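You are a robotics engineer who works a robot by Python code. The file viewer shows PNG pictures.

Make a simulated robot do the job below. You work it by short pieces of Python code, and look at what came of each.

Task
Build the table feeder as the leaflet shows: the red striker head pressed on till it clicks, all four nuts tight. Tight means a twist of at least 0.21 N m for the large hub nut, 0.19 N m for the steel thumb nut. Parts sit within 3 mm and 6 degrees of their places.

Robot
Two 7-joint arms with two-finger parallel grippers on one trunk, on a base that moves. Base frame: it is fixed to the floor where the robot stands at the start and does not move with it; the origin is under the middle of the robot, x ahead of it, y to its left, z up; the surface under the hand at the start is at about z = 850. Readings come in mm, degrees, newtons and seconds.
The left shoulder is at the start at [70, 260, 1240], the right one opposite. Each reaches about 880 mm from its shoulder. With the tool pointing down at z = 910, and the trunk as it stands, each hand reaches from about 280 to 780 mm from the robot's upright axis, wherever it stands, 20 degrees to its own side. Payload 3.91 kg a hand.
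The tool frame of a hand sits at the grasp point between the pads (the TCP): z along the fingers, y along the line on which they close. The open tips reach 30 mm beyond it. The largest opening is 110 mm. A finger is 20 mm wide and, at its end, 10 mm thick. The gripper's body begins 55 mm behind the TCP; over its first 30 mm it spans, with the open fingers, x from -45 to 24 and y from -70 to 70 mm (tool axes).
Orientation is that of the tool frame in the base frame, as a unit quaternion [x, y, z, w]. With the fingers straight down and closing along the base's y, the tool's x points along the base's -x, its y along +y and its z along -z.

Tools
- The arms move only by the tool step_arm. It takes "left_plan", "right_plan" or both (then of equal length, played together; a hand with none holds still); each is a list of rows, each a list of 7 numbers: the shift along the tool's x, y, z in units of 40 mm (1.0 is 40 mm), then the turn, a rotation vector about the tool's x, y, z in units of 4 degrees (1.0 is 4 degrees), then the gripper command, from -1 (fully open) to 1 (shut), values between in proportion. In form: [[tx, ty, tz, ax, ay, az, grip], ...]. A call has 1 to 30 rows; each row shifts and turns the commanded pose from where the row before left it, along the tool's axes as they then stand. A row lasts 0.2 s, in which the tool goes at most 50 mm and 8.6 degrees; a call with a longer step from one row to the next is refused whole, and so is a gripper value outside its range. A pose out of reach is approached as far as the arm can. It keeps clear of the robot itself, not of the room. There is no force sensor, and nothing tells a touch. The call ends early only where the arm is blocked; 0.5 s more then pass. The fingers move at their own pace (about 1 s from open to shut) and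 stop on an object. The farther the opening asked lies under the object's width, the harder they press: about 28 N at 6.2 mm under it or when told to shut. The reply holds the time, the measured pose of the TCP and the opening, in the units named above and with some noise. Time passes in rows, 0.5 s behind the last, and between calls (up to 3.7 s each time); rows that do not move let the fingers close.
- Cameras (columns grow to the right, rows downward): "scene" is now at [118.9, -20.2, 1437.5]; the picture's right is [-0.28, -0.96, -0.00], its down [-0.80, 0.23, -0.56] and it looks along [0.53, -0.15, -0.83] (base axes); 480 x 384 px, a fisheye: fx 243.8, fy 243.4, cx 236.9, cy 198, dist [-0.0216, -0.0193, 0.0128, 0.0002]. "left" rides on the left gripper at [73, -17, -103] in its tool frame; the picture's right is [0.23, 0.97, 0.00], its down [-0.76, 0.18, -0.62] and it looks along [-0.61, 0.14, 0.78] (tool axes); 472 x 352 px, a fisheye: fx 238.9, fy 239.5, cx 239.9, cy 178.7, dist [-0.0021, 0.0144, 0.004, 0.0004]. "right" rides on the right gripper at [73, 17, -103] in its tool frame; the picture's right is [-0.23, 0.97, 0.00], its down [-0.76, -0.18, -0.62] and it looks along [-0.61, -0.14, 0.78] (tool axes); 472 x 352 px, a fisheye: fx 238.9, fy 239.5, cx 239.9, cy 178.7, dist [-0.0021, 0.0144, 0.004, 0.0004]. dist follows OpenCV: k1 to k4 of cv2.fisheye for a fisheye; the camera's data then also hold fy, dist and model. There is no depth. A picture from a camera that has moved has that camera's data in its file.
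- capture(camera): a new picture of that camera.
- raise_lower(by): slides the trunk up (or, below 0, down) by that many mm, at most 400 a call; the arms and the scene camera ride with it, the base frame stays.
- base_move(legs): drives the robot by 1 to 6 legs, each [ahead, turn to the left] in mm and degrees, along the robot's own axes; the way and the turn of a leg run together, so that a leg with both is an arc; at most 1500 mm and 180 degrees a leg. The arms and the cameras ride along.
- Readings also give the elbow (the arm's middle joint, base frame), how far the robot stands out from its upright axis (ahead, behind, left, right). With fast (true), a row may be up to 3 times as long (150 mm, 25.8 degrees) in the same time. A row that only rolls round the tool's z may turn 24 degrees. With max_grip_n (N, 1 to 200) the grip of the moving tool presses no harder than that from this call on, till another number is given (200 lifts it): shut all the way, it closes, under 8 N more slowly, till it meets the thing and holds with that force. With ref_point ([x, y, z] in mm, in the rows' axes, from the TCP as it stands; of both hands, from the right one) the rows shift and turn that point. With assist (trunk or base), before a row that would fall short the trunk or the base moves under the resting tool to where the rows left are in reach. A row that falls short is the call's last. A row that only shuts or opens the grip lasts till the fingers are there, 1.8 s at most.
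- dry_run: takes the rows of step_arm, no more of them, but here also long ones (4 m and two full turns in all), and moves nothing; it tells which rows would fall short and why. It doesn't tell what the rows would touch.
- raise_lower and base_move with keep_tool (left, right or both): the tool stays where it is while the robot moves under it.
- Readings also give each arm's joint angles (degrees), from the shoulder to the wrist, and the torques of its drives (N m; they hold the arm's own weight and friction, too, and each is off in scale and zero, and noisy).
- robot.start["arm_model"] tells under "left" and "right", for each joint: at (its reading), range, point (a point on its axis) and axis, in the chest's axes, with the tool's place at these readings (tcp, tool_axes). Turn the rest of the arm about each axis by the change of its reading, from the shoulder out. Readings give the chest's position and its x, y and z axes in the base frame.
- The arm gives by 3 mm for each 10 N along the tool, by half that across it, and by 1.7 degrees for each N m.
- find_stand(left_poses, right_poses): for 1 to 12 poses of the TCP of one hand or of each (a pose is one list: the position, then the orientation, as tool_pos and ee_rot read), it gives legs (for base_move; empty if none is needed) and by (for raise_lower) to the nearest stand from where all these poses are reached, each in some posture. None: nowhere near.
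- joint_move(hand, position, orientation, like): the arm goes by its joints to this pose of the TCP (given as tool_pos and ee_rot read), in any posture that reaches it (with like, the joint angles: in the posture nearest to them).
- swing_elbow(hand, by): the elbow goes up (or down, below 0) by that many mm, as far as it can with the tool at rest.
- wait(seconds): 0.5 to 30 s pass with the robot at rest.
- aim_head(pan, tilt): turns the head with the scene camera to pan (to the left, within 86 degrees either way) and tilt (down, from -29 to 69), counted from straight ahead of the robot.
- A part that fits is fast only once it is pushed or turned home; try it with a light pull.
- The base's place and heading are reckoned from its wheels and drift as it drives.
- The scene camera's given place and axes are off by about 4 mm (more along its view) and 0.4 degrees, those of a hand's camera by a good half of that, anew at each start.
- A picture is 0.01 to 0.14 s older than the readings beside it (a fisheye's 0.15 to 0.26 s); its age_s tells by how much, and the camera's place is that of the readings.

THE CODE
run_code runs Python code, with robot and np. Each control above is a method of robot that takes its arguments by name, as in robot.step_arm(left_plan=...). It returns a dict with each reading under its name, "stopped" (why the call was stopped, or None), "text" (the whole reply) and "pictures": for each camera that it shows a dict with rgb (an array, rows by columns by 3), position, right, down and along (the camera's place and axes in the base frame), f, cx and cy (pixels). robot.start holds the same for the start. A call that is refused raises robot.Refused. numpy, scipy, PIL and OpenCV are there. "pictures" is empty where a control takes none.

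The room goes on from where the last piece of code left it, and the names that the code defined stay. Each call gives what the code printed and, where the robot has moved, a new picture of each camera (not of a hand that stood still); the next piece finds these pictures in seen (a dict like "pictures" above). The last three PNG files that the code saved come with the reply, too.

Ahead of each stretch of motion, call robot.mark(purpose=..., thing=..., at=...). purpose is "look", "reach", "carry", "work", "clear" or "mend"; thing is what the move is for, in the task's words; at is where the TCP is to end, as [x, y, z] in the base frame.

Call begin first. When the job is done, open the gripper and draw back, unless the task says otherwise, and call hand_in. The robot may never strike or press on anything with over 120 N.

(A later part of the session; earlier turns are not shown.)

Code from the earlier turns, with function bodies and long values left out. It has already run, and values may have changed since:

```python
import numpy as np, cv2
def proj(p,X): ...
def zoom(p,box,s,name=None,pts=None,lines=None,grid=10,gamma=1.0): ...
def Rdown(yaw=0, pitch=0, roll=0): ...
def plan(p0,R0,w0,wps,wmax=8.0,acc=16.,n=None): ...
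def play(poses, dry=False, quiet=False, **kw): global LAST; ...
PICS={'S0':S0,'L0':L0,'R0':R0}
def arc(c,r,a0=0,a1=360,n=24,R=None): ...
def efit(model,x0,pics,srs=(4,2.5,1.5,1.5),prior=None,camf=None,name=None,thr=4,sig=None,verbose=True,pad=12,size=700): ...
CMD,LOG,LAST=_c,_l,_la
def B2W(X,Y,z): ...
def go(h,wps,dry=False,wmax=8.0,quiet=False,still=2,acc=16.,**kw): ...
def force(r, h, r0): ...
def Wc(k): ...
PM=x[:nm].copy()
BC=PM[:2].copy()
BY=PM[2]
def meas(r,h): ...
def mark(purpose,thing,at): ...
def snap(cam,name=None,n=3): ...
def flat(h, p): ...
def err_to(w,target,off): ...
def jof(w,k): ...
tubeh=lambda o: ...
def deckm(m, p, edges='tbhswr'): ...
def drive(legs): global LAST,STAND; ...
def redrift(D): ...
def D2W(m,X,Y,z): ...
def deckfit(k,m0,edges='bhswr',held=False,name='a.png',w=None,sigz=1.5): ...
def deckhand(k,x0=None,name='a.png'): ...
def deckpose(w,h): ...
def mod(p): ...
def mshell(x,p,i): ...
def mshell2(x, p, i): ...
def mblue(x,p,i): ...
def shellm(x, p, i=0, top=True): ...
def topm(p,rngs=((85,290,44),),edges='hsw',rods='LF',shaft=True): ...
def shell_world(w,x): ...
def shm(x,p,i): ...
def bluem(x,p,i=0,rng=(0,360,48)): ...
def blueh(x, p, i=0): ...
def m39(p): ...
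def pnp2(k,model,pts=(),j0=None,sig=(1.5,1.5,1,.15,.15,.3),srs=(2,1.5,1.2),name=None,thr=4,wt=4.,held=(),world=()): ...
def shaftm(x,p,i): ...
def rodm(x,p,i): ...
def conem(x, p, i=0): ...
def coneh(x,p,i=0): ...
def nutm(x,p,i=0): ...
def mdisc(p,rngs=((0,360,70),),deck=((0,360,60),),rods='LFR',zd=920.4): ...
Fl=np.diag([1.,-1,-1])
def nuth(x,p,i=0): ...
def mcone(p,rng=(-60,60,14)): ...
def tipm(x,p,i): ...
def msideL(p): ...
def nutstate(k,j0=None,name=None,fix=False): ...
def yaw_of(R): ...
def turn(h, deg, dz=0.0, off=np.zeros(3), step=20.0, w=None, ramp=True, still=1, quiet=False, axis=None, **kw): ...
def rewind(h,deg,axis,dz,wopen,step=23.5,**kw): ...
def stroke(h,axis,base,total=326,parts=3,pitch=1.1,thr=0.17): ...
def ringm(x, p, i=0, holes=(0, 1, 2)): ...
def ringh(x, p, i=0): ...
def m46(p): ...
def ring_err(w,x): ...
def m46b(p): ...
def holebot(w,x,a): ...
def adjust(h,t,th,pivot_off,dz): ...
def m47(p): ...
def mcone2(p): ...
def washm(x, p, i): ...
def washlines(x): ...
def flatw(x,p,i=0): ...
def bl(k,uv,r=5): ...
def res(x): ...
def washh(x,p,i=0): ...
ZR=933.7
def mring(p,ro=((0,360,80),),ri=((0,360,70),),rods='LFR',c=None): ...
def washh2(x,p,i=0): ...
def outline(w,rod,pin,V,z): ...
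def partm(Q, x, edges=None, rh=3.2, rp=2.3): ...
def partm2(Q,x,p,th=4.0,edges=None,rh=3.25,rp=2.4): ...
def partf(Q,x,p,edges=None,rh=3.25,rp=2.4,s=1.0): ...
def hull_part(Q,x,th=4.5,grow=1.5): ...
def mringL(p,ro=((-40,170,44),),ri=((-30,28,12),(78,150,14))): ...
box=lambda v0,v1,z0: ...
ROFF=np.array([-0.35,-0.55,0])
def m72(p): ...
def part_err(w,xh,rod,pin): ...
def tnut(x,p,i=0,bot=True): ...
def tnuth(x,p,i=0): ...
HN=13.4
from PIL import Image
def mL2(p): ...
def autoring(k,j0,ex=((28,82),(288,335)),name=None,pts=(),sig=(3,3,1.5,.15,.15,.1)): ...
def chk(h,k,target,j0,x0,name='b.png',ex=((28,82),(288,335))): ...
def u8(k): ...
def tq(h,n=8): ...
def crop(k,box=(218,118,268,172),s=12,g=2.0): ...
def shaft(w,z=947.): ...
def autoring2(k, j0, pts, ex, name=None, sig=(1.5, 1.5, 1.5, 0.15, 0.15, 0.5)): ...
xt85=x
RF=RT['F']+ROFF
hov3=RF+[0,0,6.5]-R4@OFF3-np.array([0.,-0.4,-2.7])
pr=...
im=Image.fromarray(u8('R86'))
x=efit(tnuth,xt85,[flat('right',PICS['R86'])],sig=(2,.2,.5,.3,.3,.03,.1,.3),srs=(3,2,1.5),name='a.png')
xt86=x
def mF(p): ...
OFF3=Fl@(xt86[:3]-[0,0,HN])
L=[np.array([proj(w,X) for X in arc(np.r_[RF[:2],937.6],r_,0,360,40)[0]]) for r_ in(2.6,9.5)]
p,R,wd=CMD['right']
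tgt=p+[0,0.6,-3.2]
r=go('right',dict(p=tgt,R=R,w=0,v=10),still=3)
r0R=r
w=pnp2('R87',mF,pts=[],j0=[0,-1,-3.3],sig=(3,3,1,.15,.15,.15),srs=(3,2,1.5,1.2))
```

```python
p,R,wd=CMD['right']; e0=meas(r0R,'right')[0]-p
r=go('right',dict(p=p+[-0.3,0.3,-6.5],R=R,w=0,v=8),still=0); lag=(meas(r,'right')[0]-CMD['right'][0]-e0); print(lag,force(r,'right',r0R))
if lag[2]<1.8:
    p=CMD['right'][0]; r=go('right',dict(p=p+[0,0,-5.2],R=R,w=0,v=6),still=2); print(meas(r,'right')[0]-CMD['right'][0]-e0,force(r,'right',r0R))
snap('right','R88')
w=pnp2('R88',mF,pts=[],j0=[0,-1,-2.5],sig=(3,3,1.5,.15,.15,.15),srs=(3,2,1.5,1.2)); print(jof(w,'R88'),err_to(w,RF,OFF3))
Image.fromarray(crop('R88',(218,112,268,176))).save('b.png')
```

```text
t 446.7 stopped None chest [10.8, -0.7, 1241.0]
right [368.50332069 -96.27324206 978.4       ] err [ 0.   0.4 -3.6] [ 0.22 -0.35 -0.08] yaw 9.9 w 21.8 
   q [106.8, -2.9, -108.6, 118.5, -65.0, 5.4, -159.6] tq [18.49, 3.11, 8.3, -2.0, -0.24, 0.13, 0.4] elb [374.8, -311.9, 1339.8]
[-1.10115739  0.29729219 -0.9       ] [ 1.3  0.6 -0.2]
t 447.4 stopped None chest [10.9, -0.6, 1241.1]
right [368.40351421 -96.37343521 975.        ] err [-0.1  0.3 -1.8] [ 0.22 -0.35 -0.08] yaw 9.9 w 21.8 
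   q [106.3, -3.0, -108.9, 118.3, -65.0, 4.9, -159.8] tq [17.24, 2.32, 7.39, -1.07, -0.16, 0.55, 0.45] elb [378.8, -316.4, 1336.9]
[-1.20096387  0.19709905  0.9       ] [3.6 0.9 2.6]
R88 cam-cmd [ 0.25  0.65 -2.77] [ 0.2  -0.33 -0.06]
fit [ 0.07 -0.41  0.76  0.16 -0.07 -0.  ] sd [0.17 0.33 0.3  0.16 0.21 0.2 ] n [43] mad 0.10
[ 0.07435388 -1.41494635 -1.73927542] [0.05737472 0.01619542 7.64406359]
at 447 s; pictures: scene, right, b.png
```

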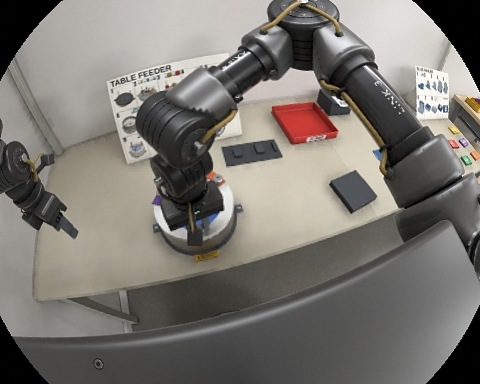

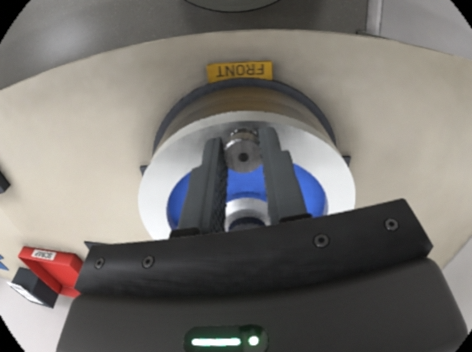

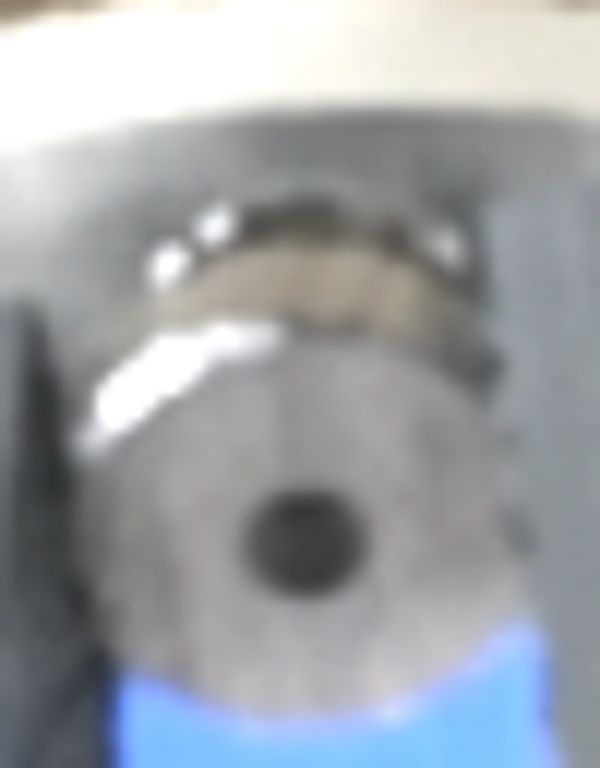

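```python
p,R,_=CMD['right']; o3=np.r_[OFF3[:2],0]; axF=(p+R@o3)[:2]; print(axF,p)
mark('work','thumb nut',np.r_[axF,p[2]-4])
sv=[np.array(a) if hasattr(a,'shape') else a for a in CMD['right']]
try:
    for k in range(2):
        r=turn('right',161,dz=-0.5,axis=axF,off=o3,still=0,step=22); print(force(r,'right',r0R))
except robot.Refused as e:
    print('refused',e,CMD['right'][0],yaw_of(CMD['right'][1]),sv[0])
```

```text
[369.93217598 -96.94237556] [368.47128578 -96.71204672 976.8       ]
t 449.7 None yaw 209.0 lag 0.22 err [ 0.8 -0.2 -1.7] w 21.8 j7 -0.1 tq [17.45, 1.99, 7.56, -2.44, -0.26, -0.01, 0.42]
[ 0.2 -0.9  4.5]
t 451.8 None yaw 48.0 lag 0.46 err [ 1.  -0.1 -1.5] w 21.8 j7 161.0 tq [16.18, 1.17, 6.81, -1.19, -0.46, 0.68, 0.38]
[ 4.  -0.1  6. ]
at 452 s; pictures: scene, right
```

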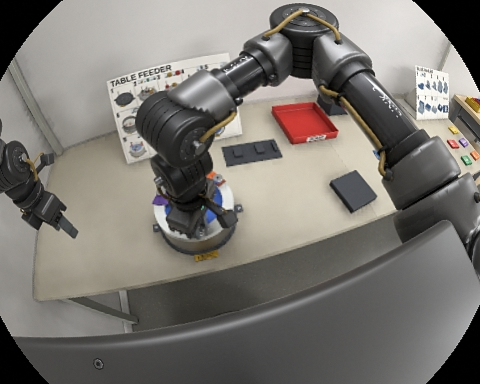

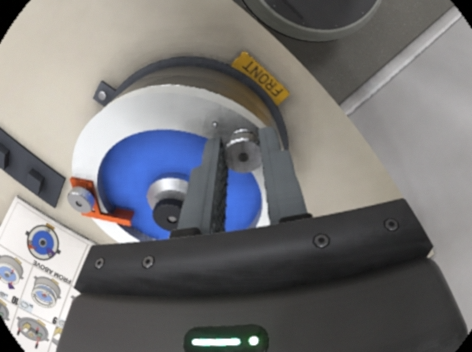

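```python
axF=axF+[0.3,0]
for i in range(3):
    r=rewind('right',322 if i==0 else 324,axF,1.6 if i==0 else 0.,31); r1R=r
    r,tight=stroke('right',axF,0.40,total=324,parts=2,pitch=1.0); print(tight,force(r,'right',r1R))
    if tight: break
snap('right','R89'); Image.fromarray(crop('R89',(218,122,268,176))).save('a.png'); print(CMD['right'][0])
```

```text
regrip t 456.7 w 22.5 j7 -157.6 err [ 0.2 -0.4 -4.4] tq [18.43, 3.98, 6.78, -2.93, -0.21, 0.08, 0.44]
t 458.9 None yaw 208.0 lag -0.05 err [-1.2 -0.  -3.2] w 21.9 j7 2.6 tq [18.63, 3.42, 7.72, -2.57, -0.34, -0.22, 0.41]
t 461.1 None yaw 46.0 lag 0.2 err [ 1.8  0.4 -3.1] w 21.9 j7 162.5 tq [18.8, 2.71, 7.76, -2.0, -1.02, 0.19, 0.35]
False [ 3.1 -0.3 -3.6]
regrip t 466.2 w 23.0 j7 -157.7 err [-0.4  0.5 -5.3] tq [18.29, 4.3, 6.3, -3.08, -0.6, 0.11, 0.42]
t 468.4 None yaw 208.0 lag 0.06 err [-0.6  0.2 -5.3] w 21.9 j7 2.4 tq [18.79, 3.04, 7.68, -3.2, -0.32, -0.09, 0.31]
t 470.6 None yaw 46.0 lag 0.06 err [-0.   0.3 -3.7] w 21.9 j7 162.6 tq [18.64, 2.71, 7.86, -1.96, -0.97, 0.32, 0.38]
False [ 3.9 -1.3 -4.6]
regrip t 475.8 w 23.0 j7 -157.6 err [-0.3 -0.2 -3.8] tq [18.06, 4.28, 6.04, -2.76, -0.7, 0.14, 0.42]
t 477.9 None yaw 208.0 lag 0.18 err [-0.4 -0.4 -3.7] w 21.7 j7 2.2 tq [19.2, 3.18, 7.82, -2.87, -0.37, -0.02, 0.35]
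t 480.1 None yaw 46.0 lag -0.16 err [ 1.3 -0.1 -3.9] w 21.7 j7 162.6 tq [17.67, 2.75, 7.1, -1.72, -0.67, 0.31, 0.32]
False [ 3.5 -1.8 -2. ]
R89 cam-cmd [ 1.59  1.63 -5.03] [ 0.11 -0.02 -0.15]
[370.23217598 -96.94237556 974.7       ]
at 480 s; pictures: scene, right, a.png
```

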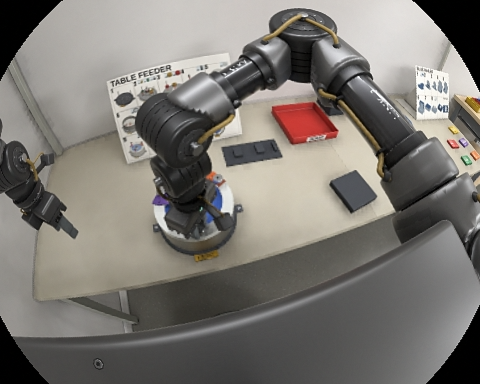

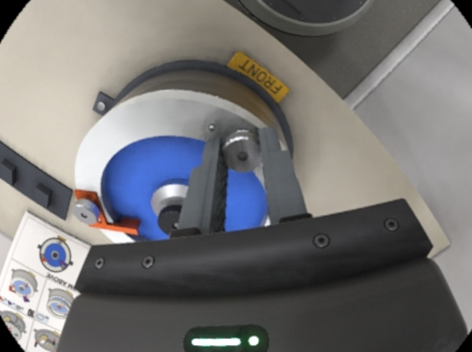

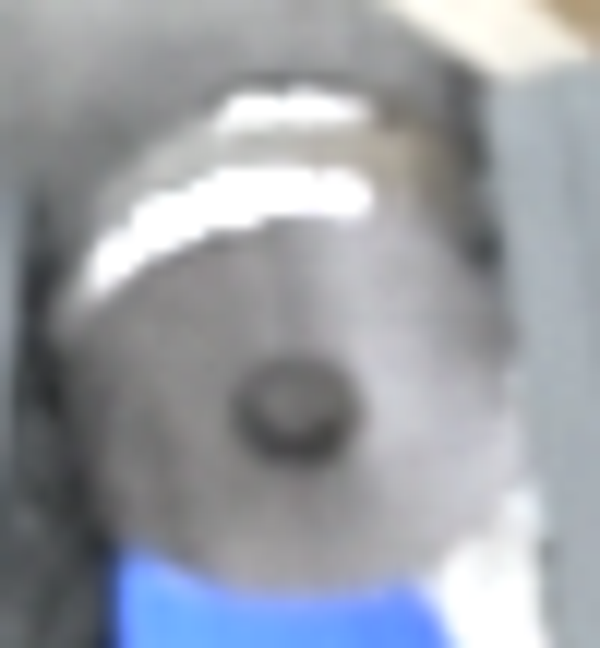

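```python
def lagof(r,h): return (yaw_of(meas(r,h)[1])-yaw_of(CMD[h][1])+180)%360-180
seat=False
for i in range(2):
    r=rewind('right',324,axF,0.3 if i==0 else 0.,31); r1R=r
    for k in range(5):
        r=turn('right',324/5,dz=-0.18,axis=axF,still=0,step=22)
        if r['right_joint torques'][6]-0.38>0.13 or lagof(r,'right')>0.45: seat=True; break
    if seat or i==0: break
print(seat,force(r,'right',r1R))
snap('right','R90'); Image.fromarray(crop('R90',(218,122,268,176),g=1.5)).save('a.png')
```

```text
regrip t 484.9 w 23.0 j7 -157.6 err [-0.2 -0.4 -4.5] tq [17.79, 4.7, 6.85, -3.04, -0.17, 0.16, 0.37]
t 486.1 None yaw 305.2 lag 0.06 err [-0.1 -0.2 -4.5] w 22.7 j7 -93.6 tq [18.45, 4.58, 7.29, -3.02, -0.37, -0.34, 0.37]
t 487.3 None yaw 240.4 lag -0.12 err [-0.  -0.2 -4.5] w 22.7 j7 -29.6 tq [18.31, 3.94, 7.82, -3.27, -0.21, -0.05, 0.43]
t 488.4 None yaw 175.6 lag 0.14 err [-0.5 -0.3 -4.5] w 21.7 j7 34.4 tq [18.25, 3.54, 7.84, -2.84, -0.17, -0.03, 0.47]
t 489.6 None yaw 110.8 lag -0.06 err [ 0.1 -0.4 -4.7] w 22.2 j7 98.8 tq [18.77, 3.24, 8.17, -2.61, -0.3, -0.12, 0.36]
t 490.8 None yaw 46.0 lag 0.31 err [ 0.4 -0.3 -4.4] w 23.1 j7 162.5 tq [18.61, 2.68, 8.14, -2.12, -0.1, -0.1, 0.63]
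True [ 2.8 -2.2 -4. ]
R90 cam-cmd [ 0.42  1.07 -4.72] [-0.15  0.13  0.34]
at 491 s; pictures: scene, a.png
```

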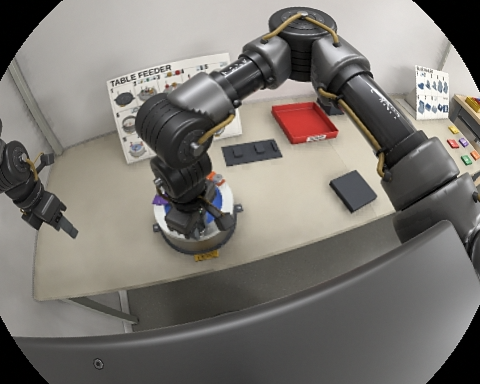

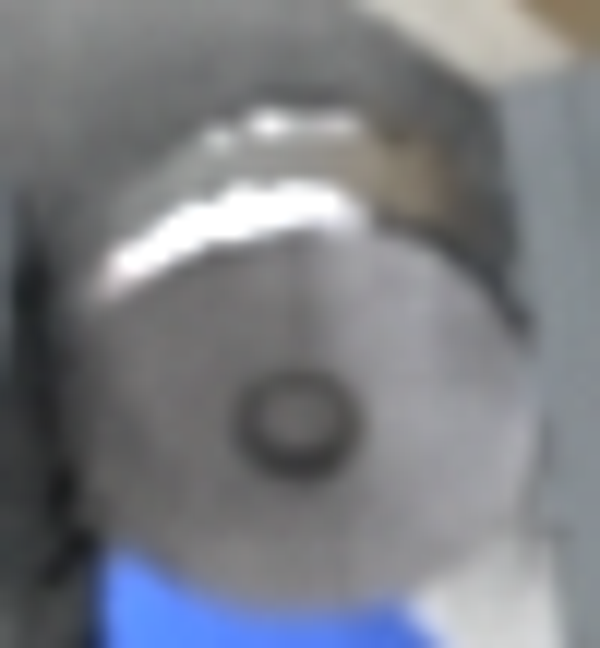

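```python
r=rewind('right',66,axF,0.,31); r1R=r; T=[]
for i in range(8):
    r=turn('right',7,dz=0,axis=axF,still=0,step=8,ramp=False); T.append(r['right_joint torques'][6])
    if T[-1]-0.39>0.28: break
print(T,force(r,'right',r1R))
```

```text
regrip t 493.5 w 22.1 j7 97.4 err [ 1.3 -0.3 -4.4] tq [18.72, 2.23, 8.15, -2.56, -0.33, 0.01, 0.27]
t 494.1 None yaw 105.0 lag 0.55 err [ 1.3 -0.2 -4.4] w 22.0 j7 103.6 tq [18.47, 2.68, 8.36, -2.84, -0.38, 0.0, 0.59]
t 494.7 None yaw 98.0 lag 0.9 err [-0.1  0.7 -5.1] w 22.3 j7 110.3 tq [18.47, 3.2, 8.2, -2.77, -0.41, 0.04, 0.72]
[0.59, 0.72] [-0.7  0.7  0.2]
at 495 s; pictures: scene, right
```

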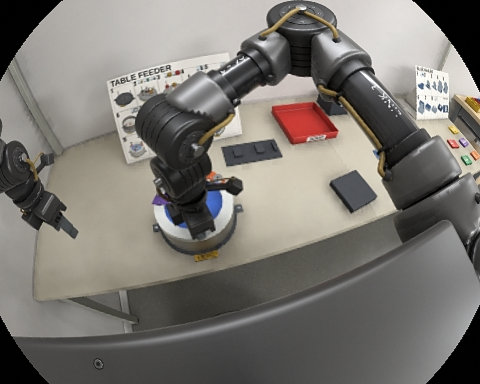

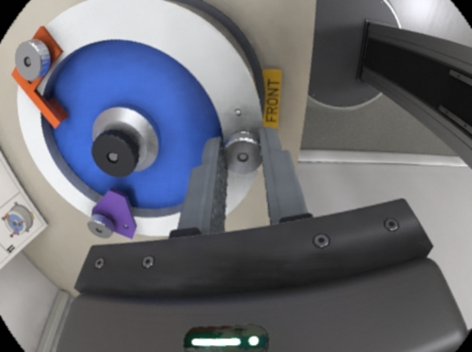

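```python
p,R,_=CMD['right']; fin=np.array([420.,-330,1080])
pr=[(p,R,38.)]*3+plan(p,R,38.,[dict(p=p+[0,0,50],R=R,w=38,b=25),dict(p=fin,R=Rdown(BY+165),w=60)])
print([q[0].round(0) for q in pr]); d=play({'right':pr},dry=True)
mark('clear','thumb nut',fin)
r=play({'right':pr+[pr[-1]]*4}); snap('right','R91'); snap('scene','S_end',5)
zoom(PICS['S_end'],(135,150,260,275),8,'a.png')
im=Image.fromarray(u8('R91')); im.resize((im.width*3,im.height*3),Image.BICUBIC).save('b.png')
```

```text
[array([370., -97., 974.]), array([370., -97., 974.]), array([370., -97., 974.]), array([370., -97., 985.]), array([ 371.,  -99., 1011.]), array([ 374., -117., 1029.]), array([ 380., -144., 1035.]), array([ 386., -172., 1042.]), array([ 392., -199., 1049.]), array([ 398., -227., 1055.]), array([ 404., -255., 1062.]), array([ 410., -282., 1069.]), array([ 415., -307., 1075.]), array([ 419., -323., 1078.]), array([ 420., -330., 1080.])]
15 rows: every row is in reach
t 498.8 stopped None chest [9.8, -2.0, 1238.7]
right [ 420.45678734 -330.77323631 1075.        ] err [ 0.5 -0.8 -5. ] [-0.28 -0.16  0.19] yaw 165.2 w 60.1 
   q [120.0, 30.0, -114.4, 115.6, -71.3, 19.3, 8.6] tq [19.53, -1.95, 8.33, -3.77, -0.3, 0.04, 0.42] elb [264.5, -504.3, 1399.0]
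R91 cam-cmd [ 0.97  0.43 -5.51] [-0.25 -0.09  0.11]
at 499 s; pictures: scene, right, a.png, b.png
```

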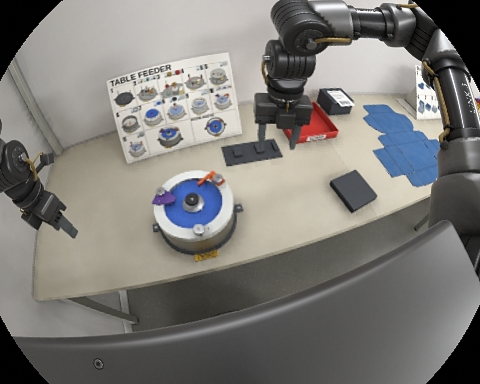

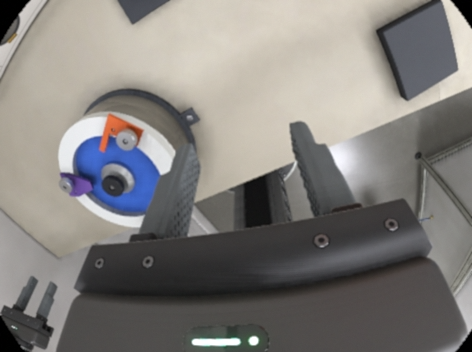

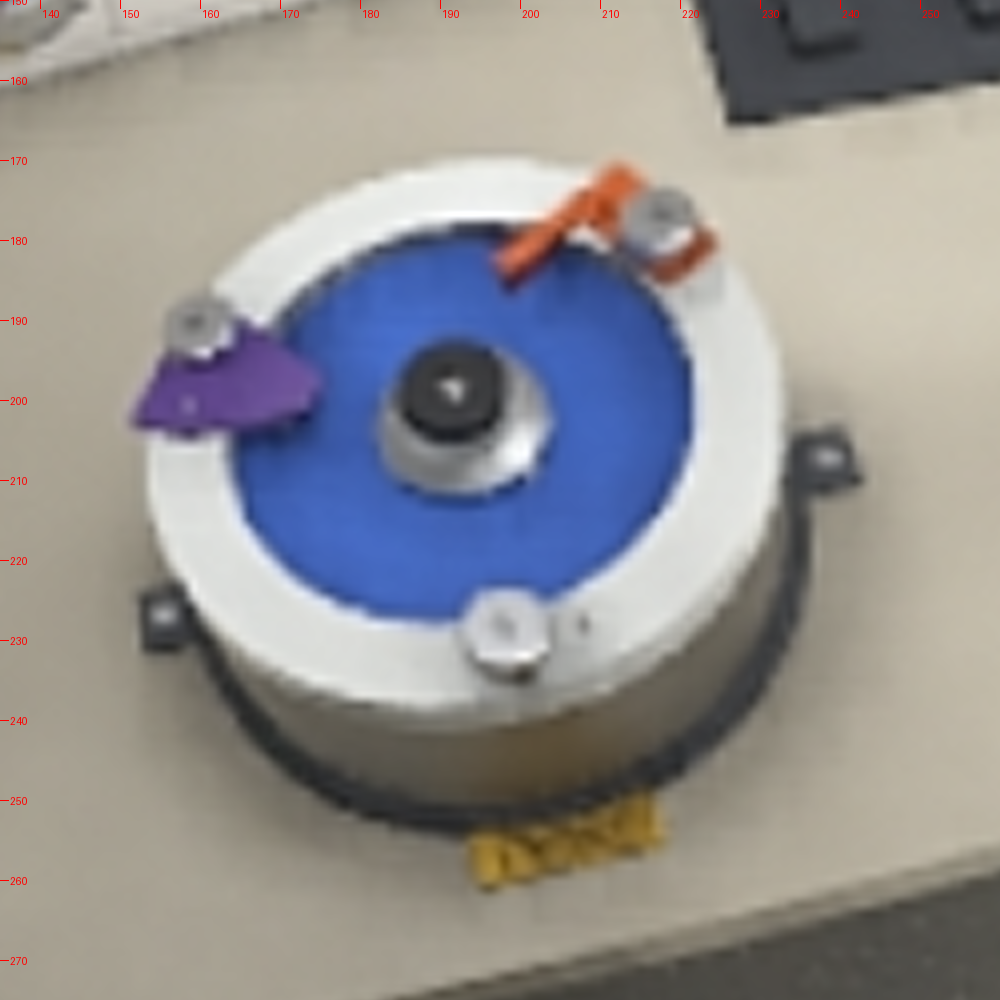

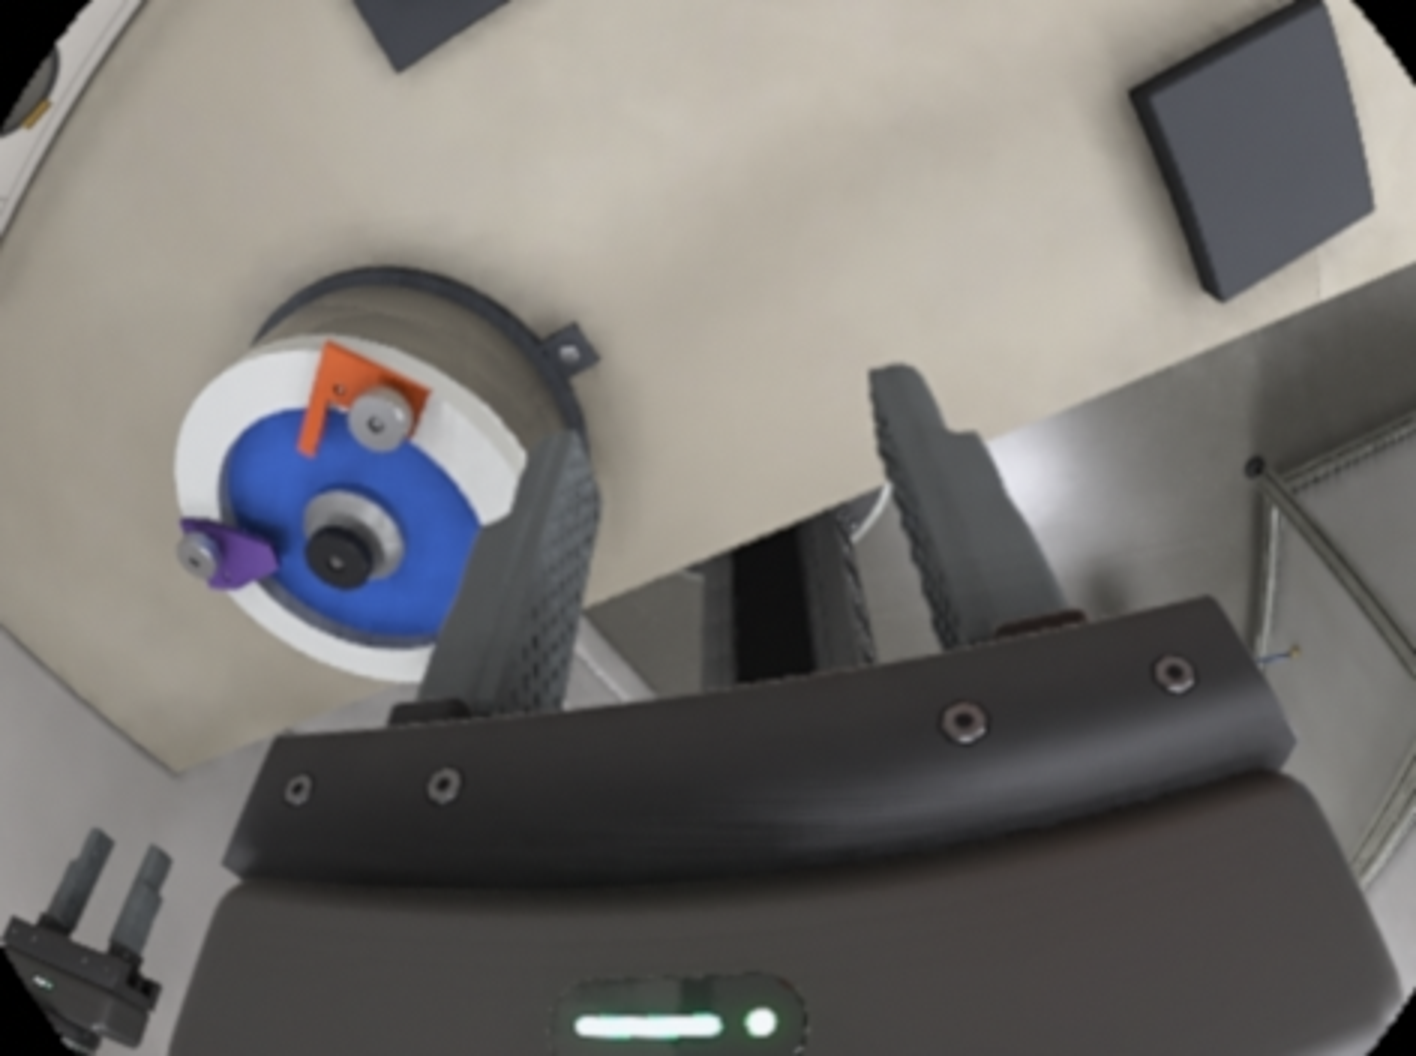

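```python
zoom(PICS['S_end'],(100,48,250,168),9,'a.png')
im=Image.fromarray(u8('S_end')); im.resize((im.width*3,im.height*3),Image.BICUBIC).save('b.png')
import glob,os
print(sorted(os.path.basename(f) for f in glob.glob('*.png'))[:80])
```

```text
['L27.png', 'L28f.png', 'L29f.png', 'L38r.png', 'L39r.png', 'R36.png', 'S6.png', 'a.png', 'b.png', 'bF.png', 'bL.png', 'c.png', 'deck.png', 'disc.png', 'ring_overlay.png']
at 499 s; pictures: a.png, b.png
```

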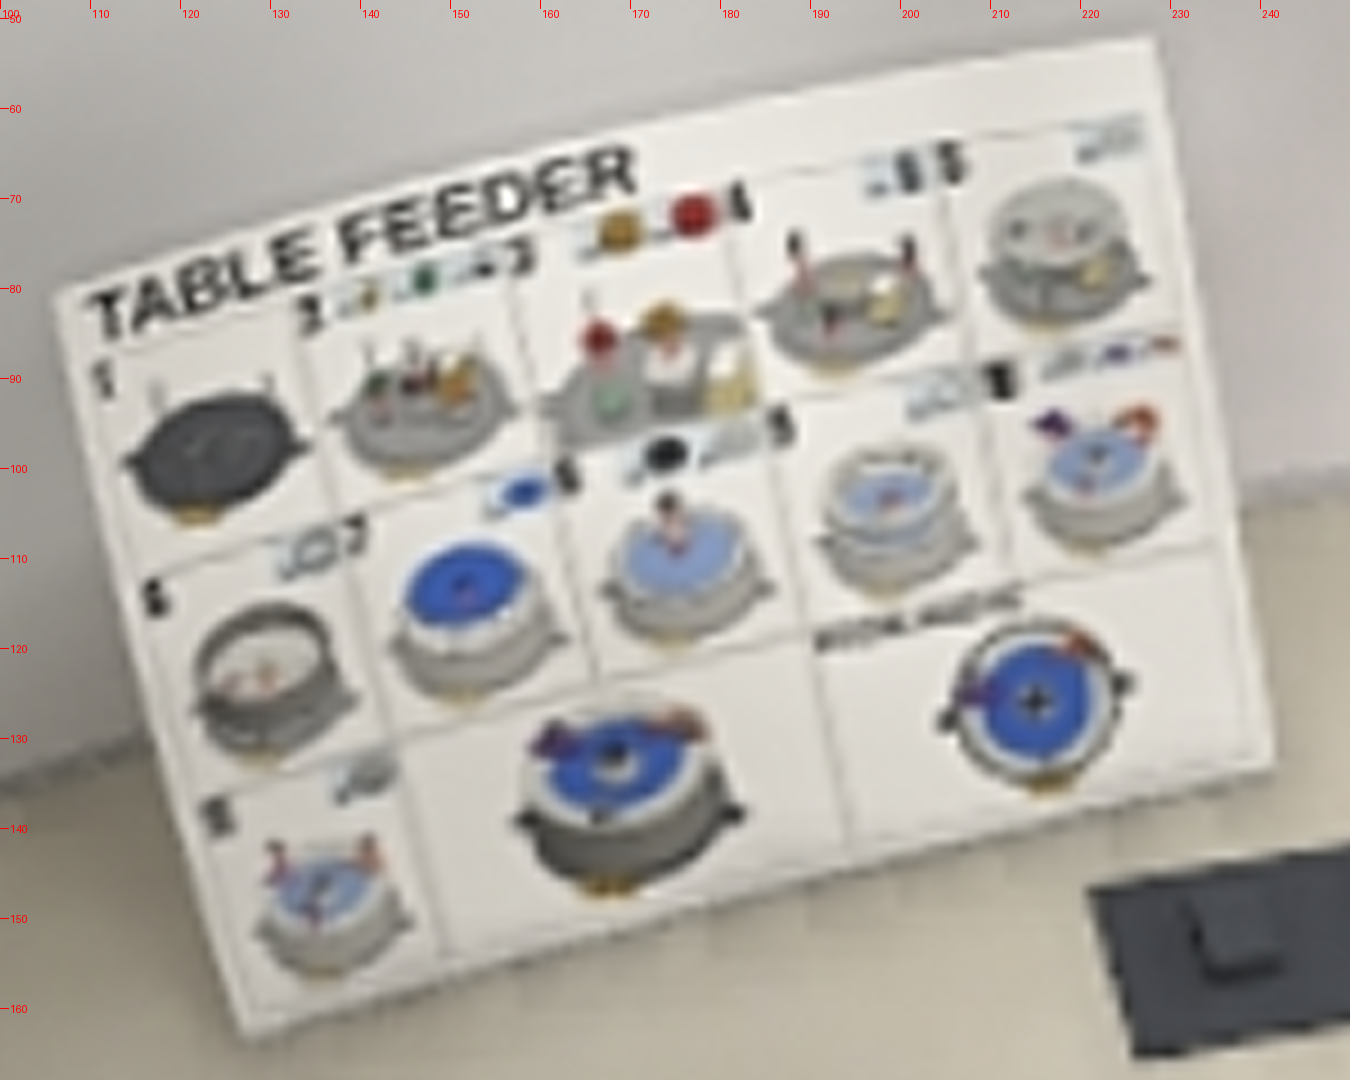

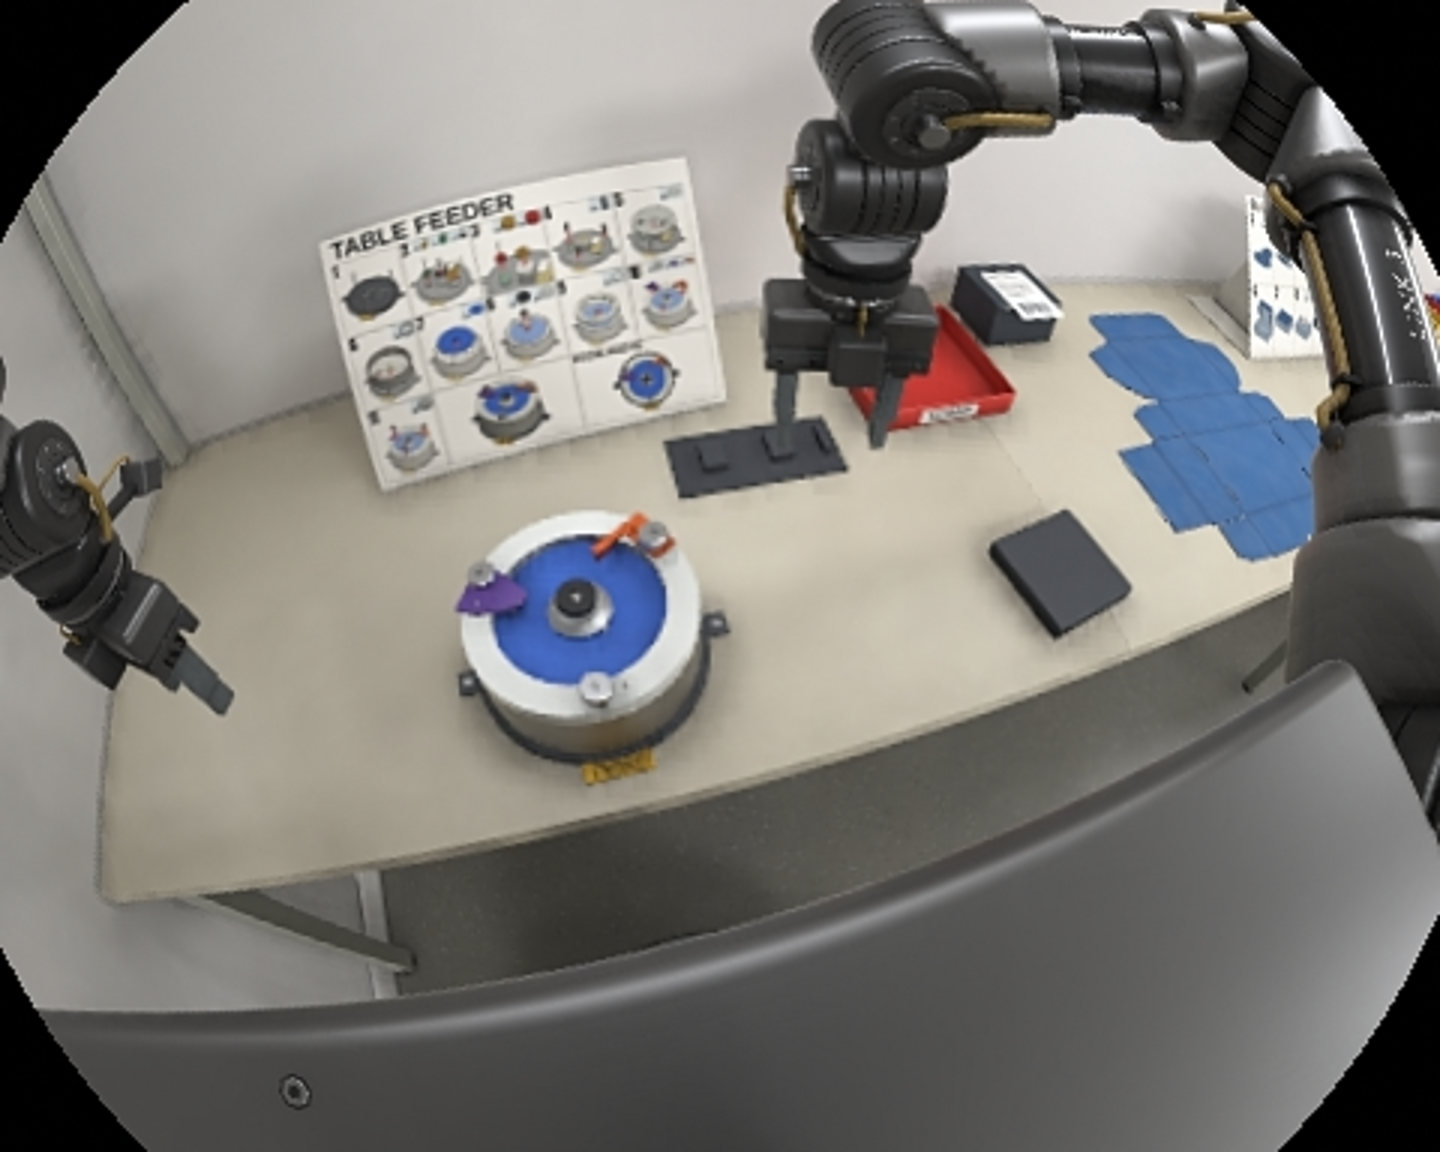

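Request:
hand_in()

```text
Handed in.
```

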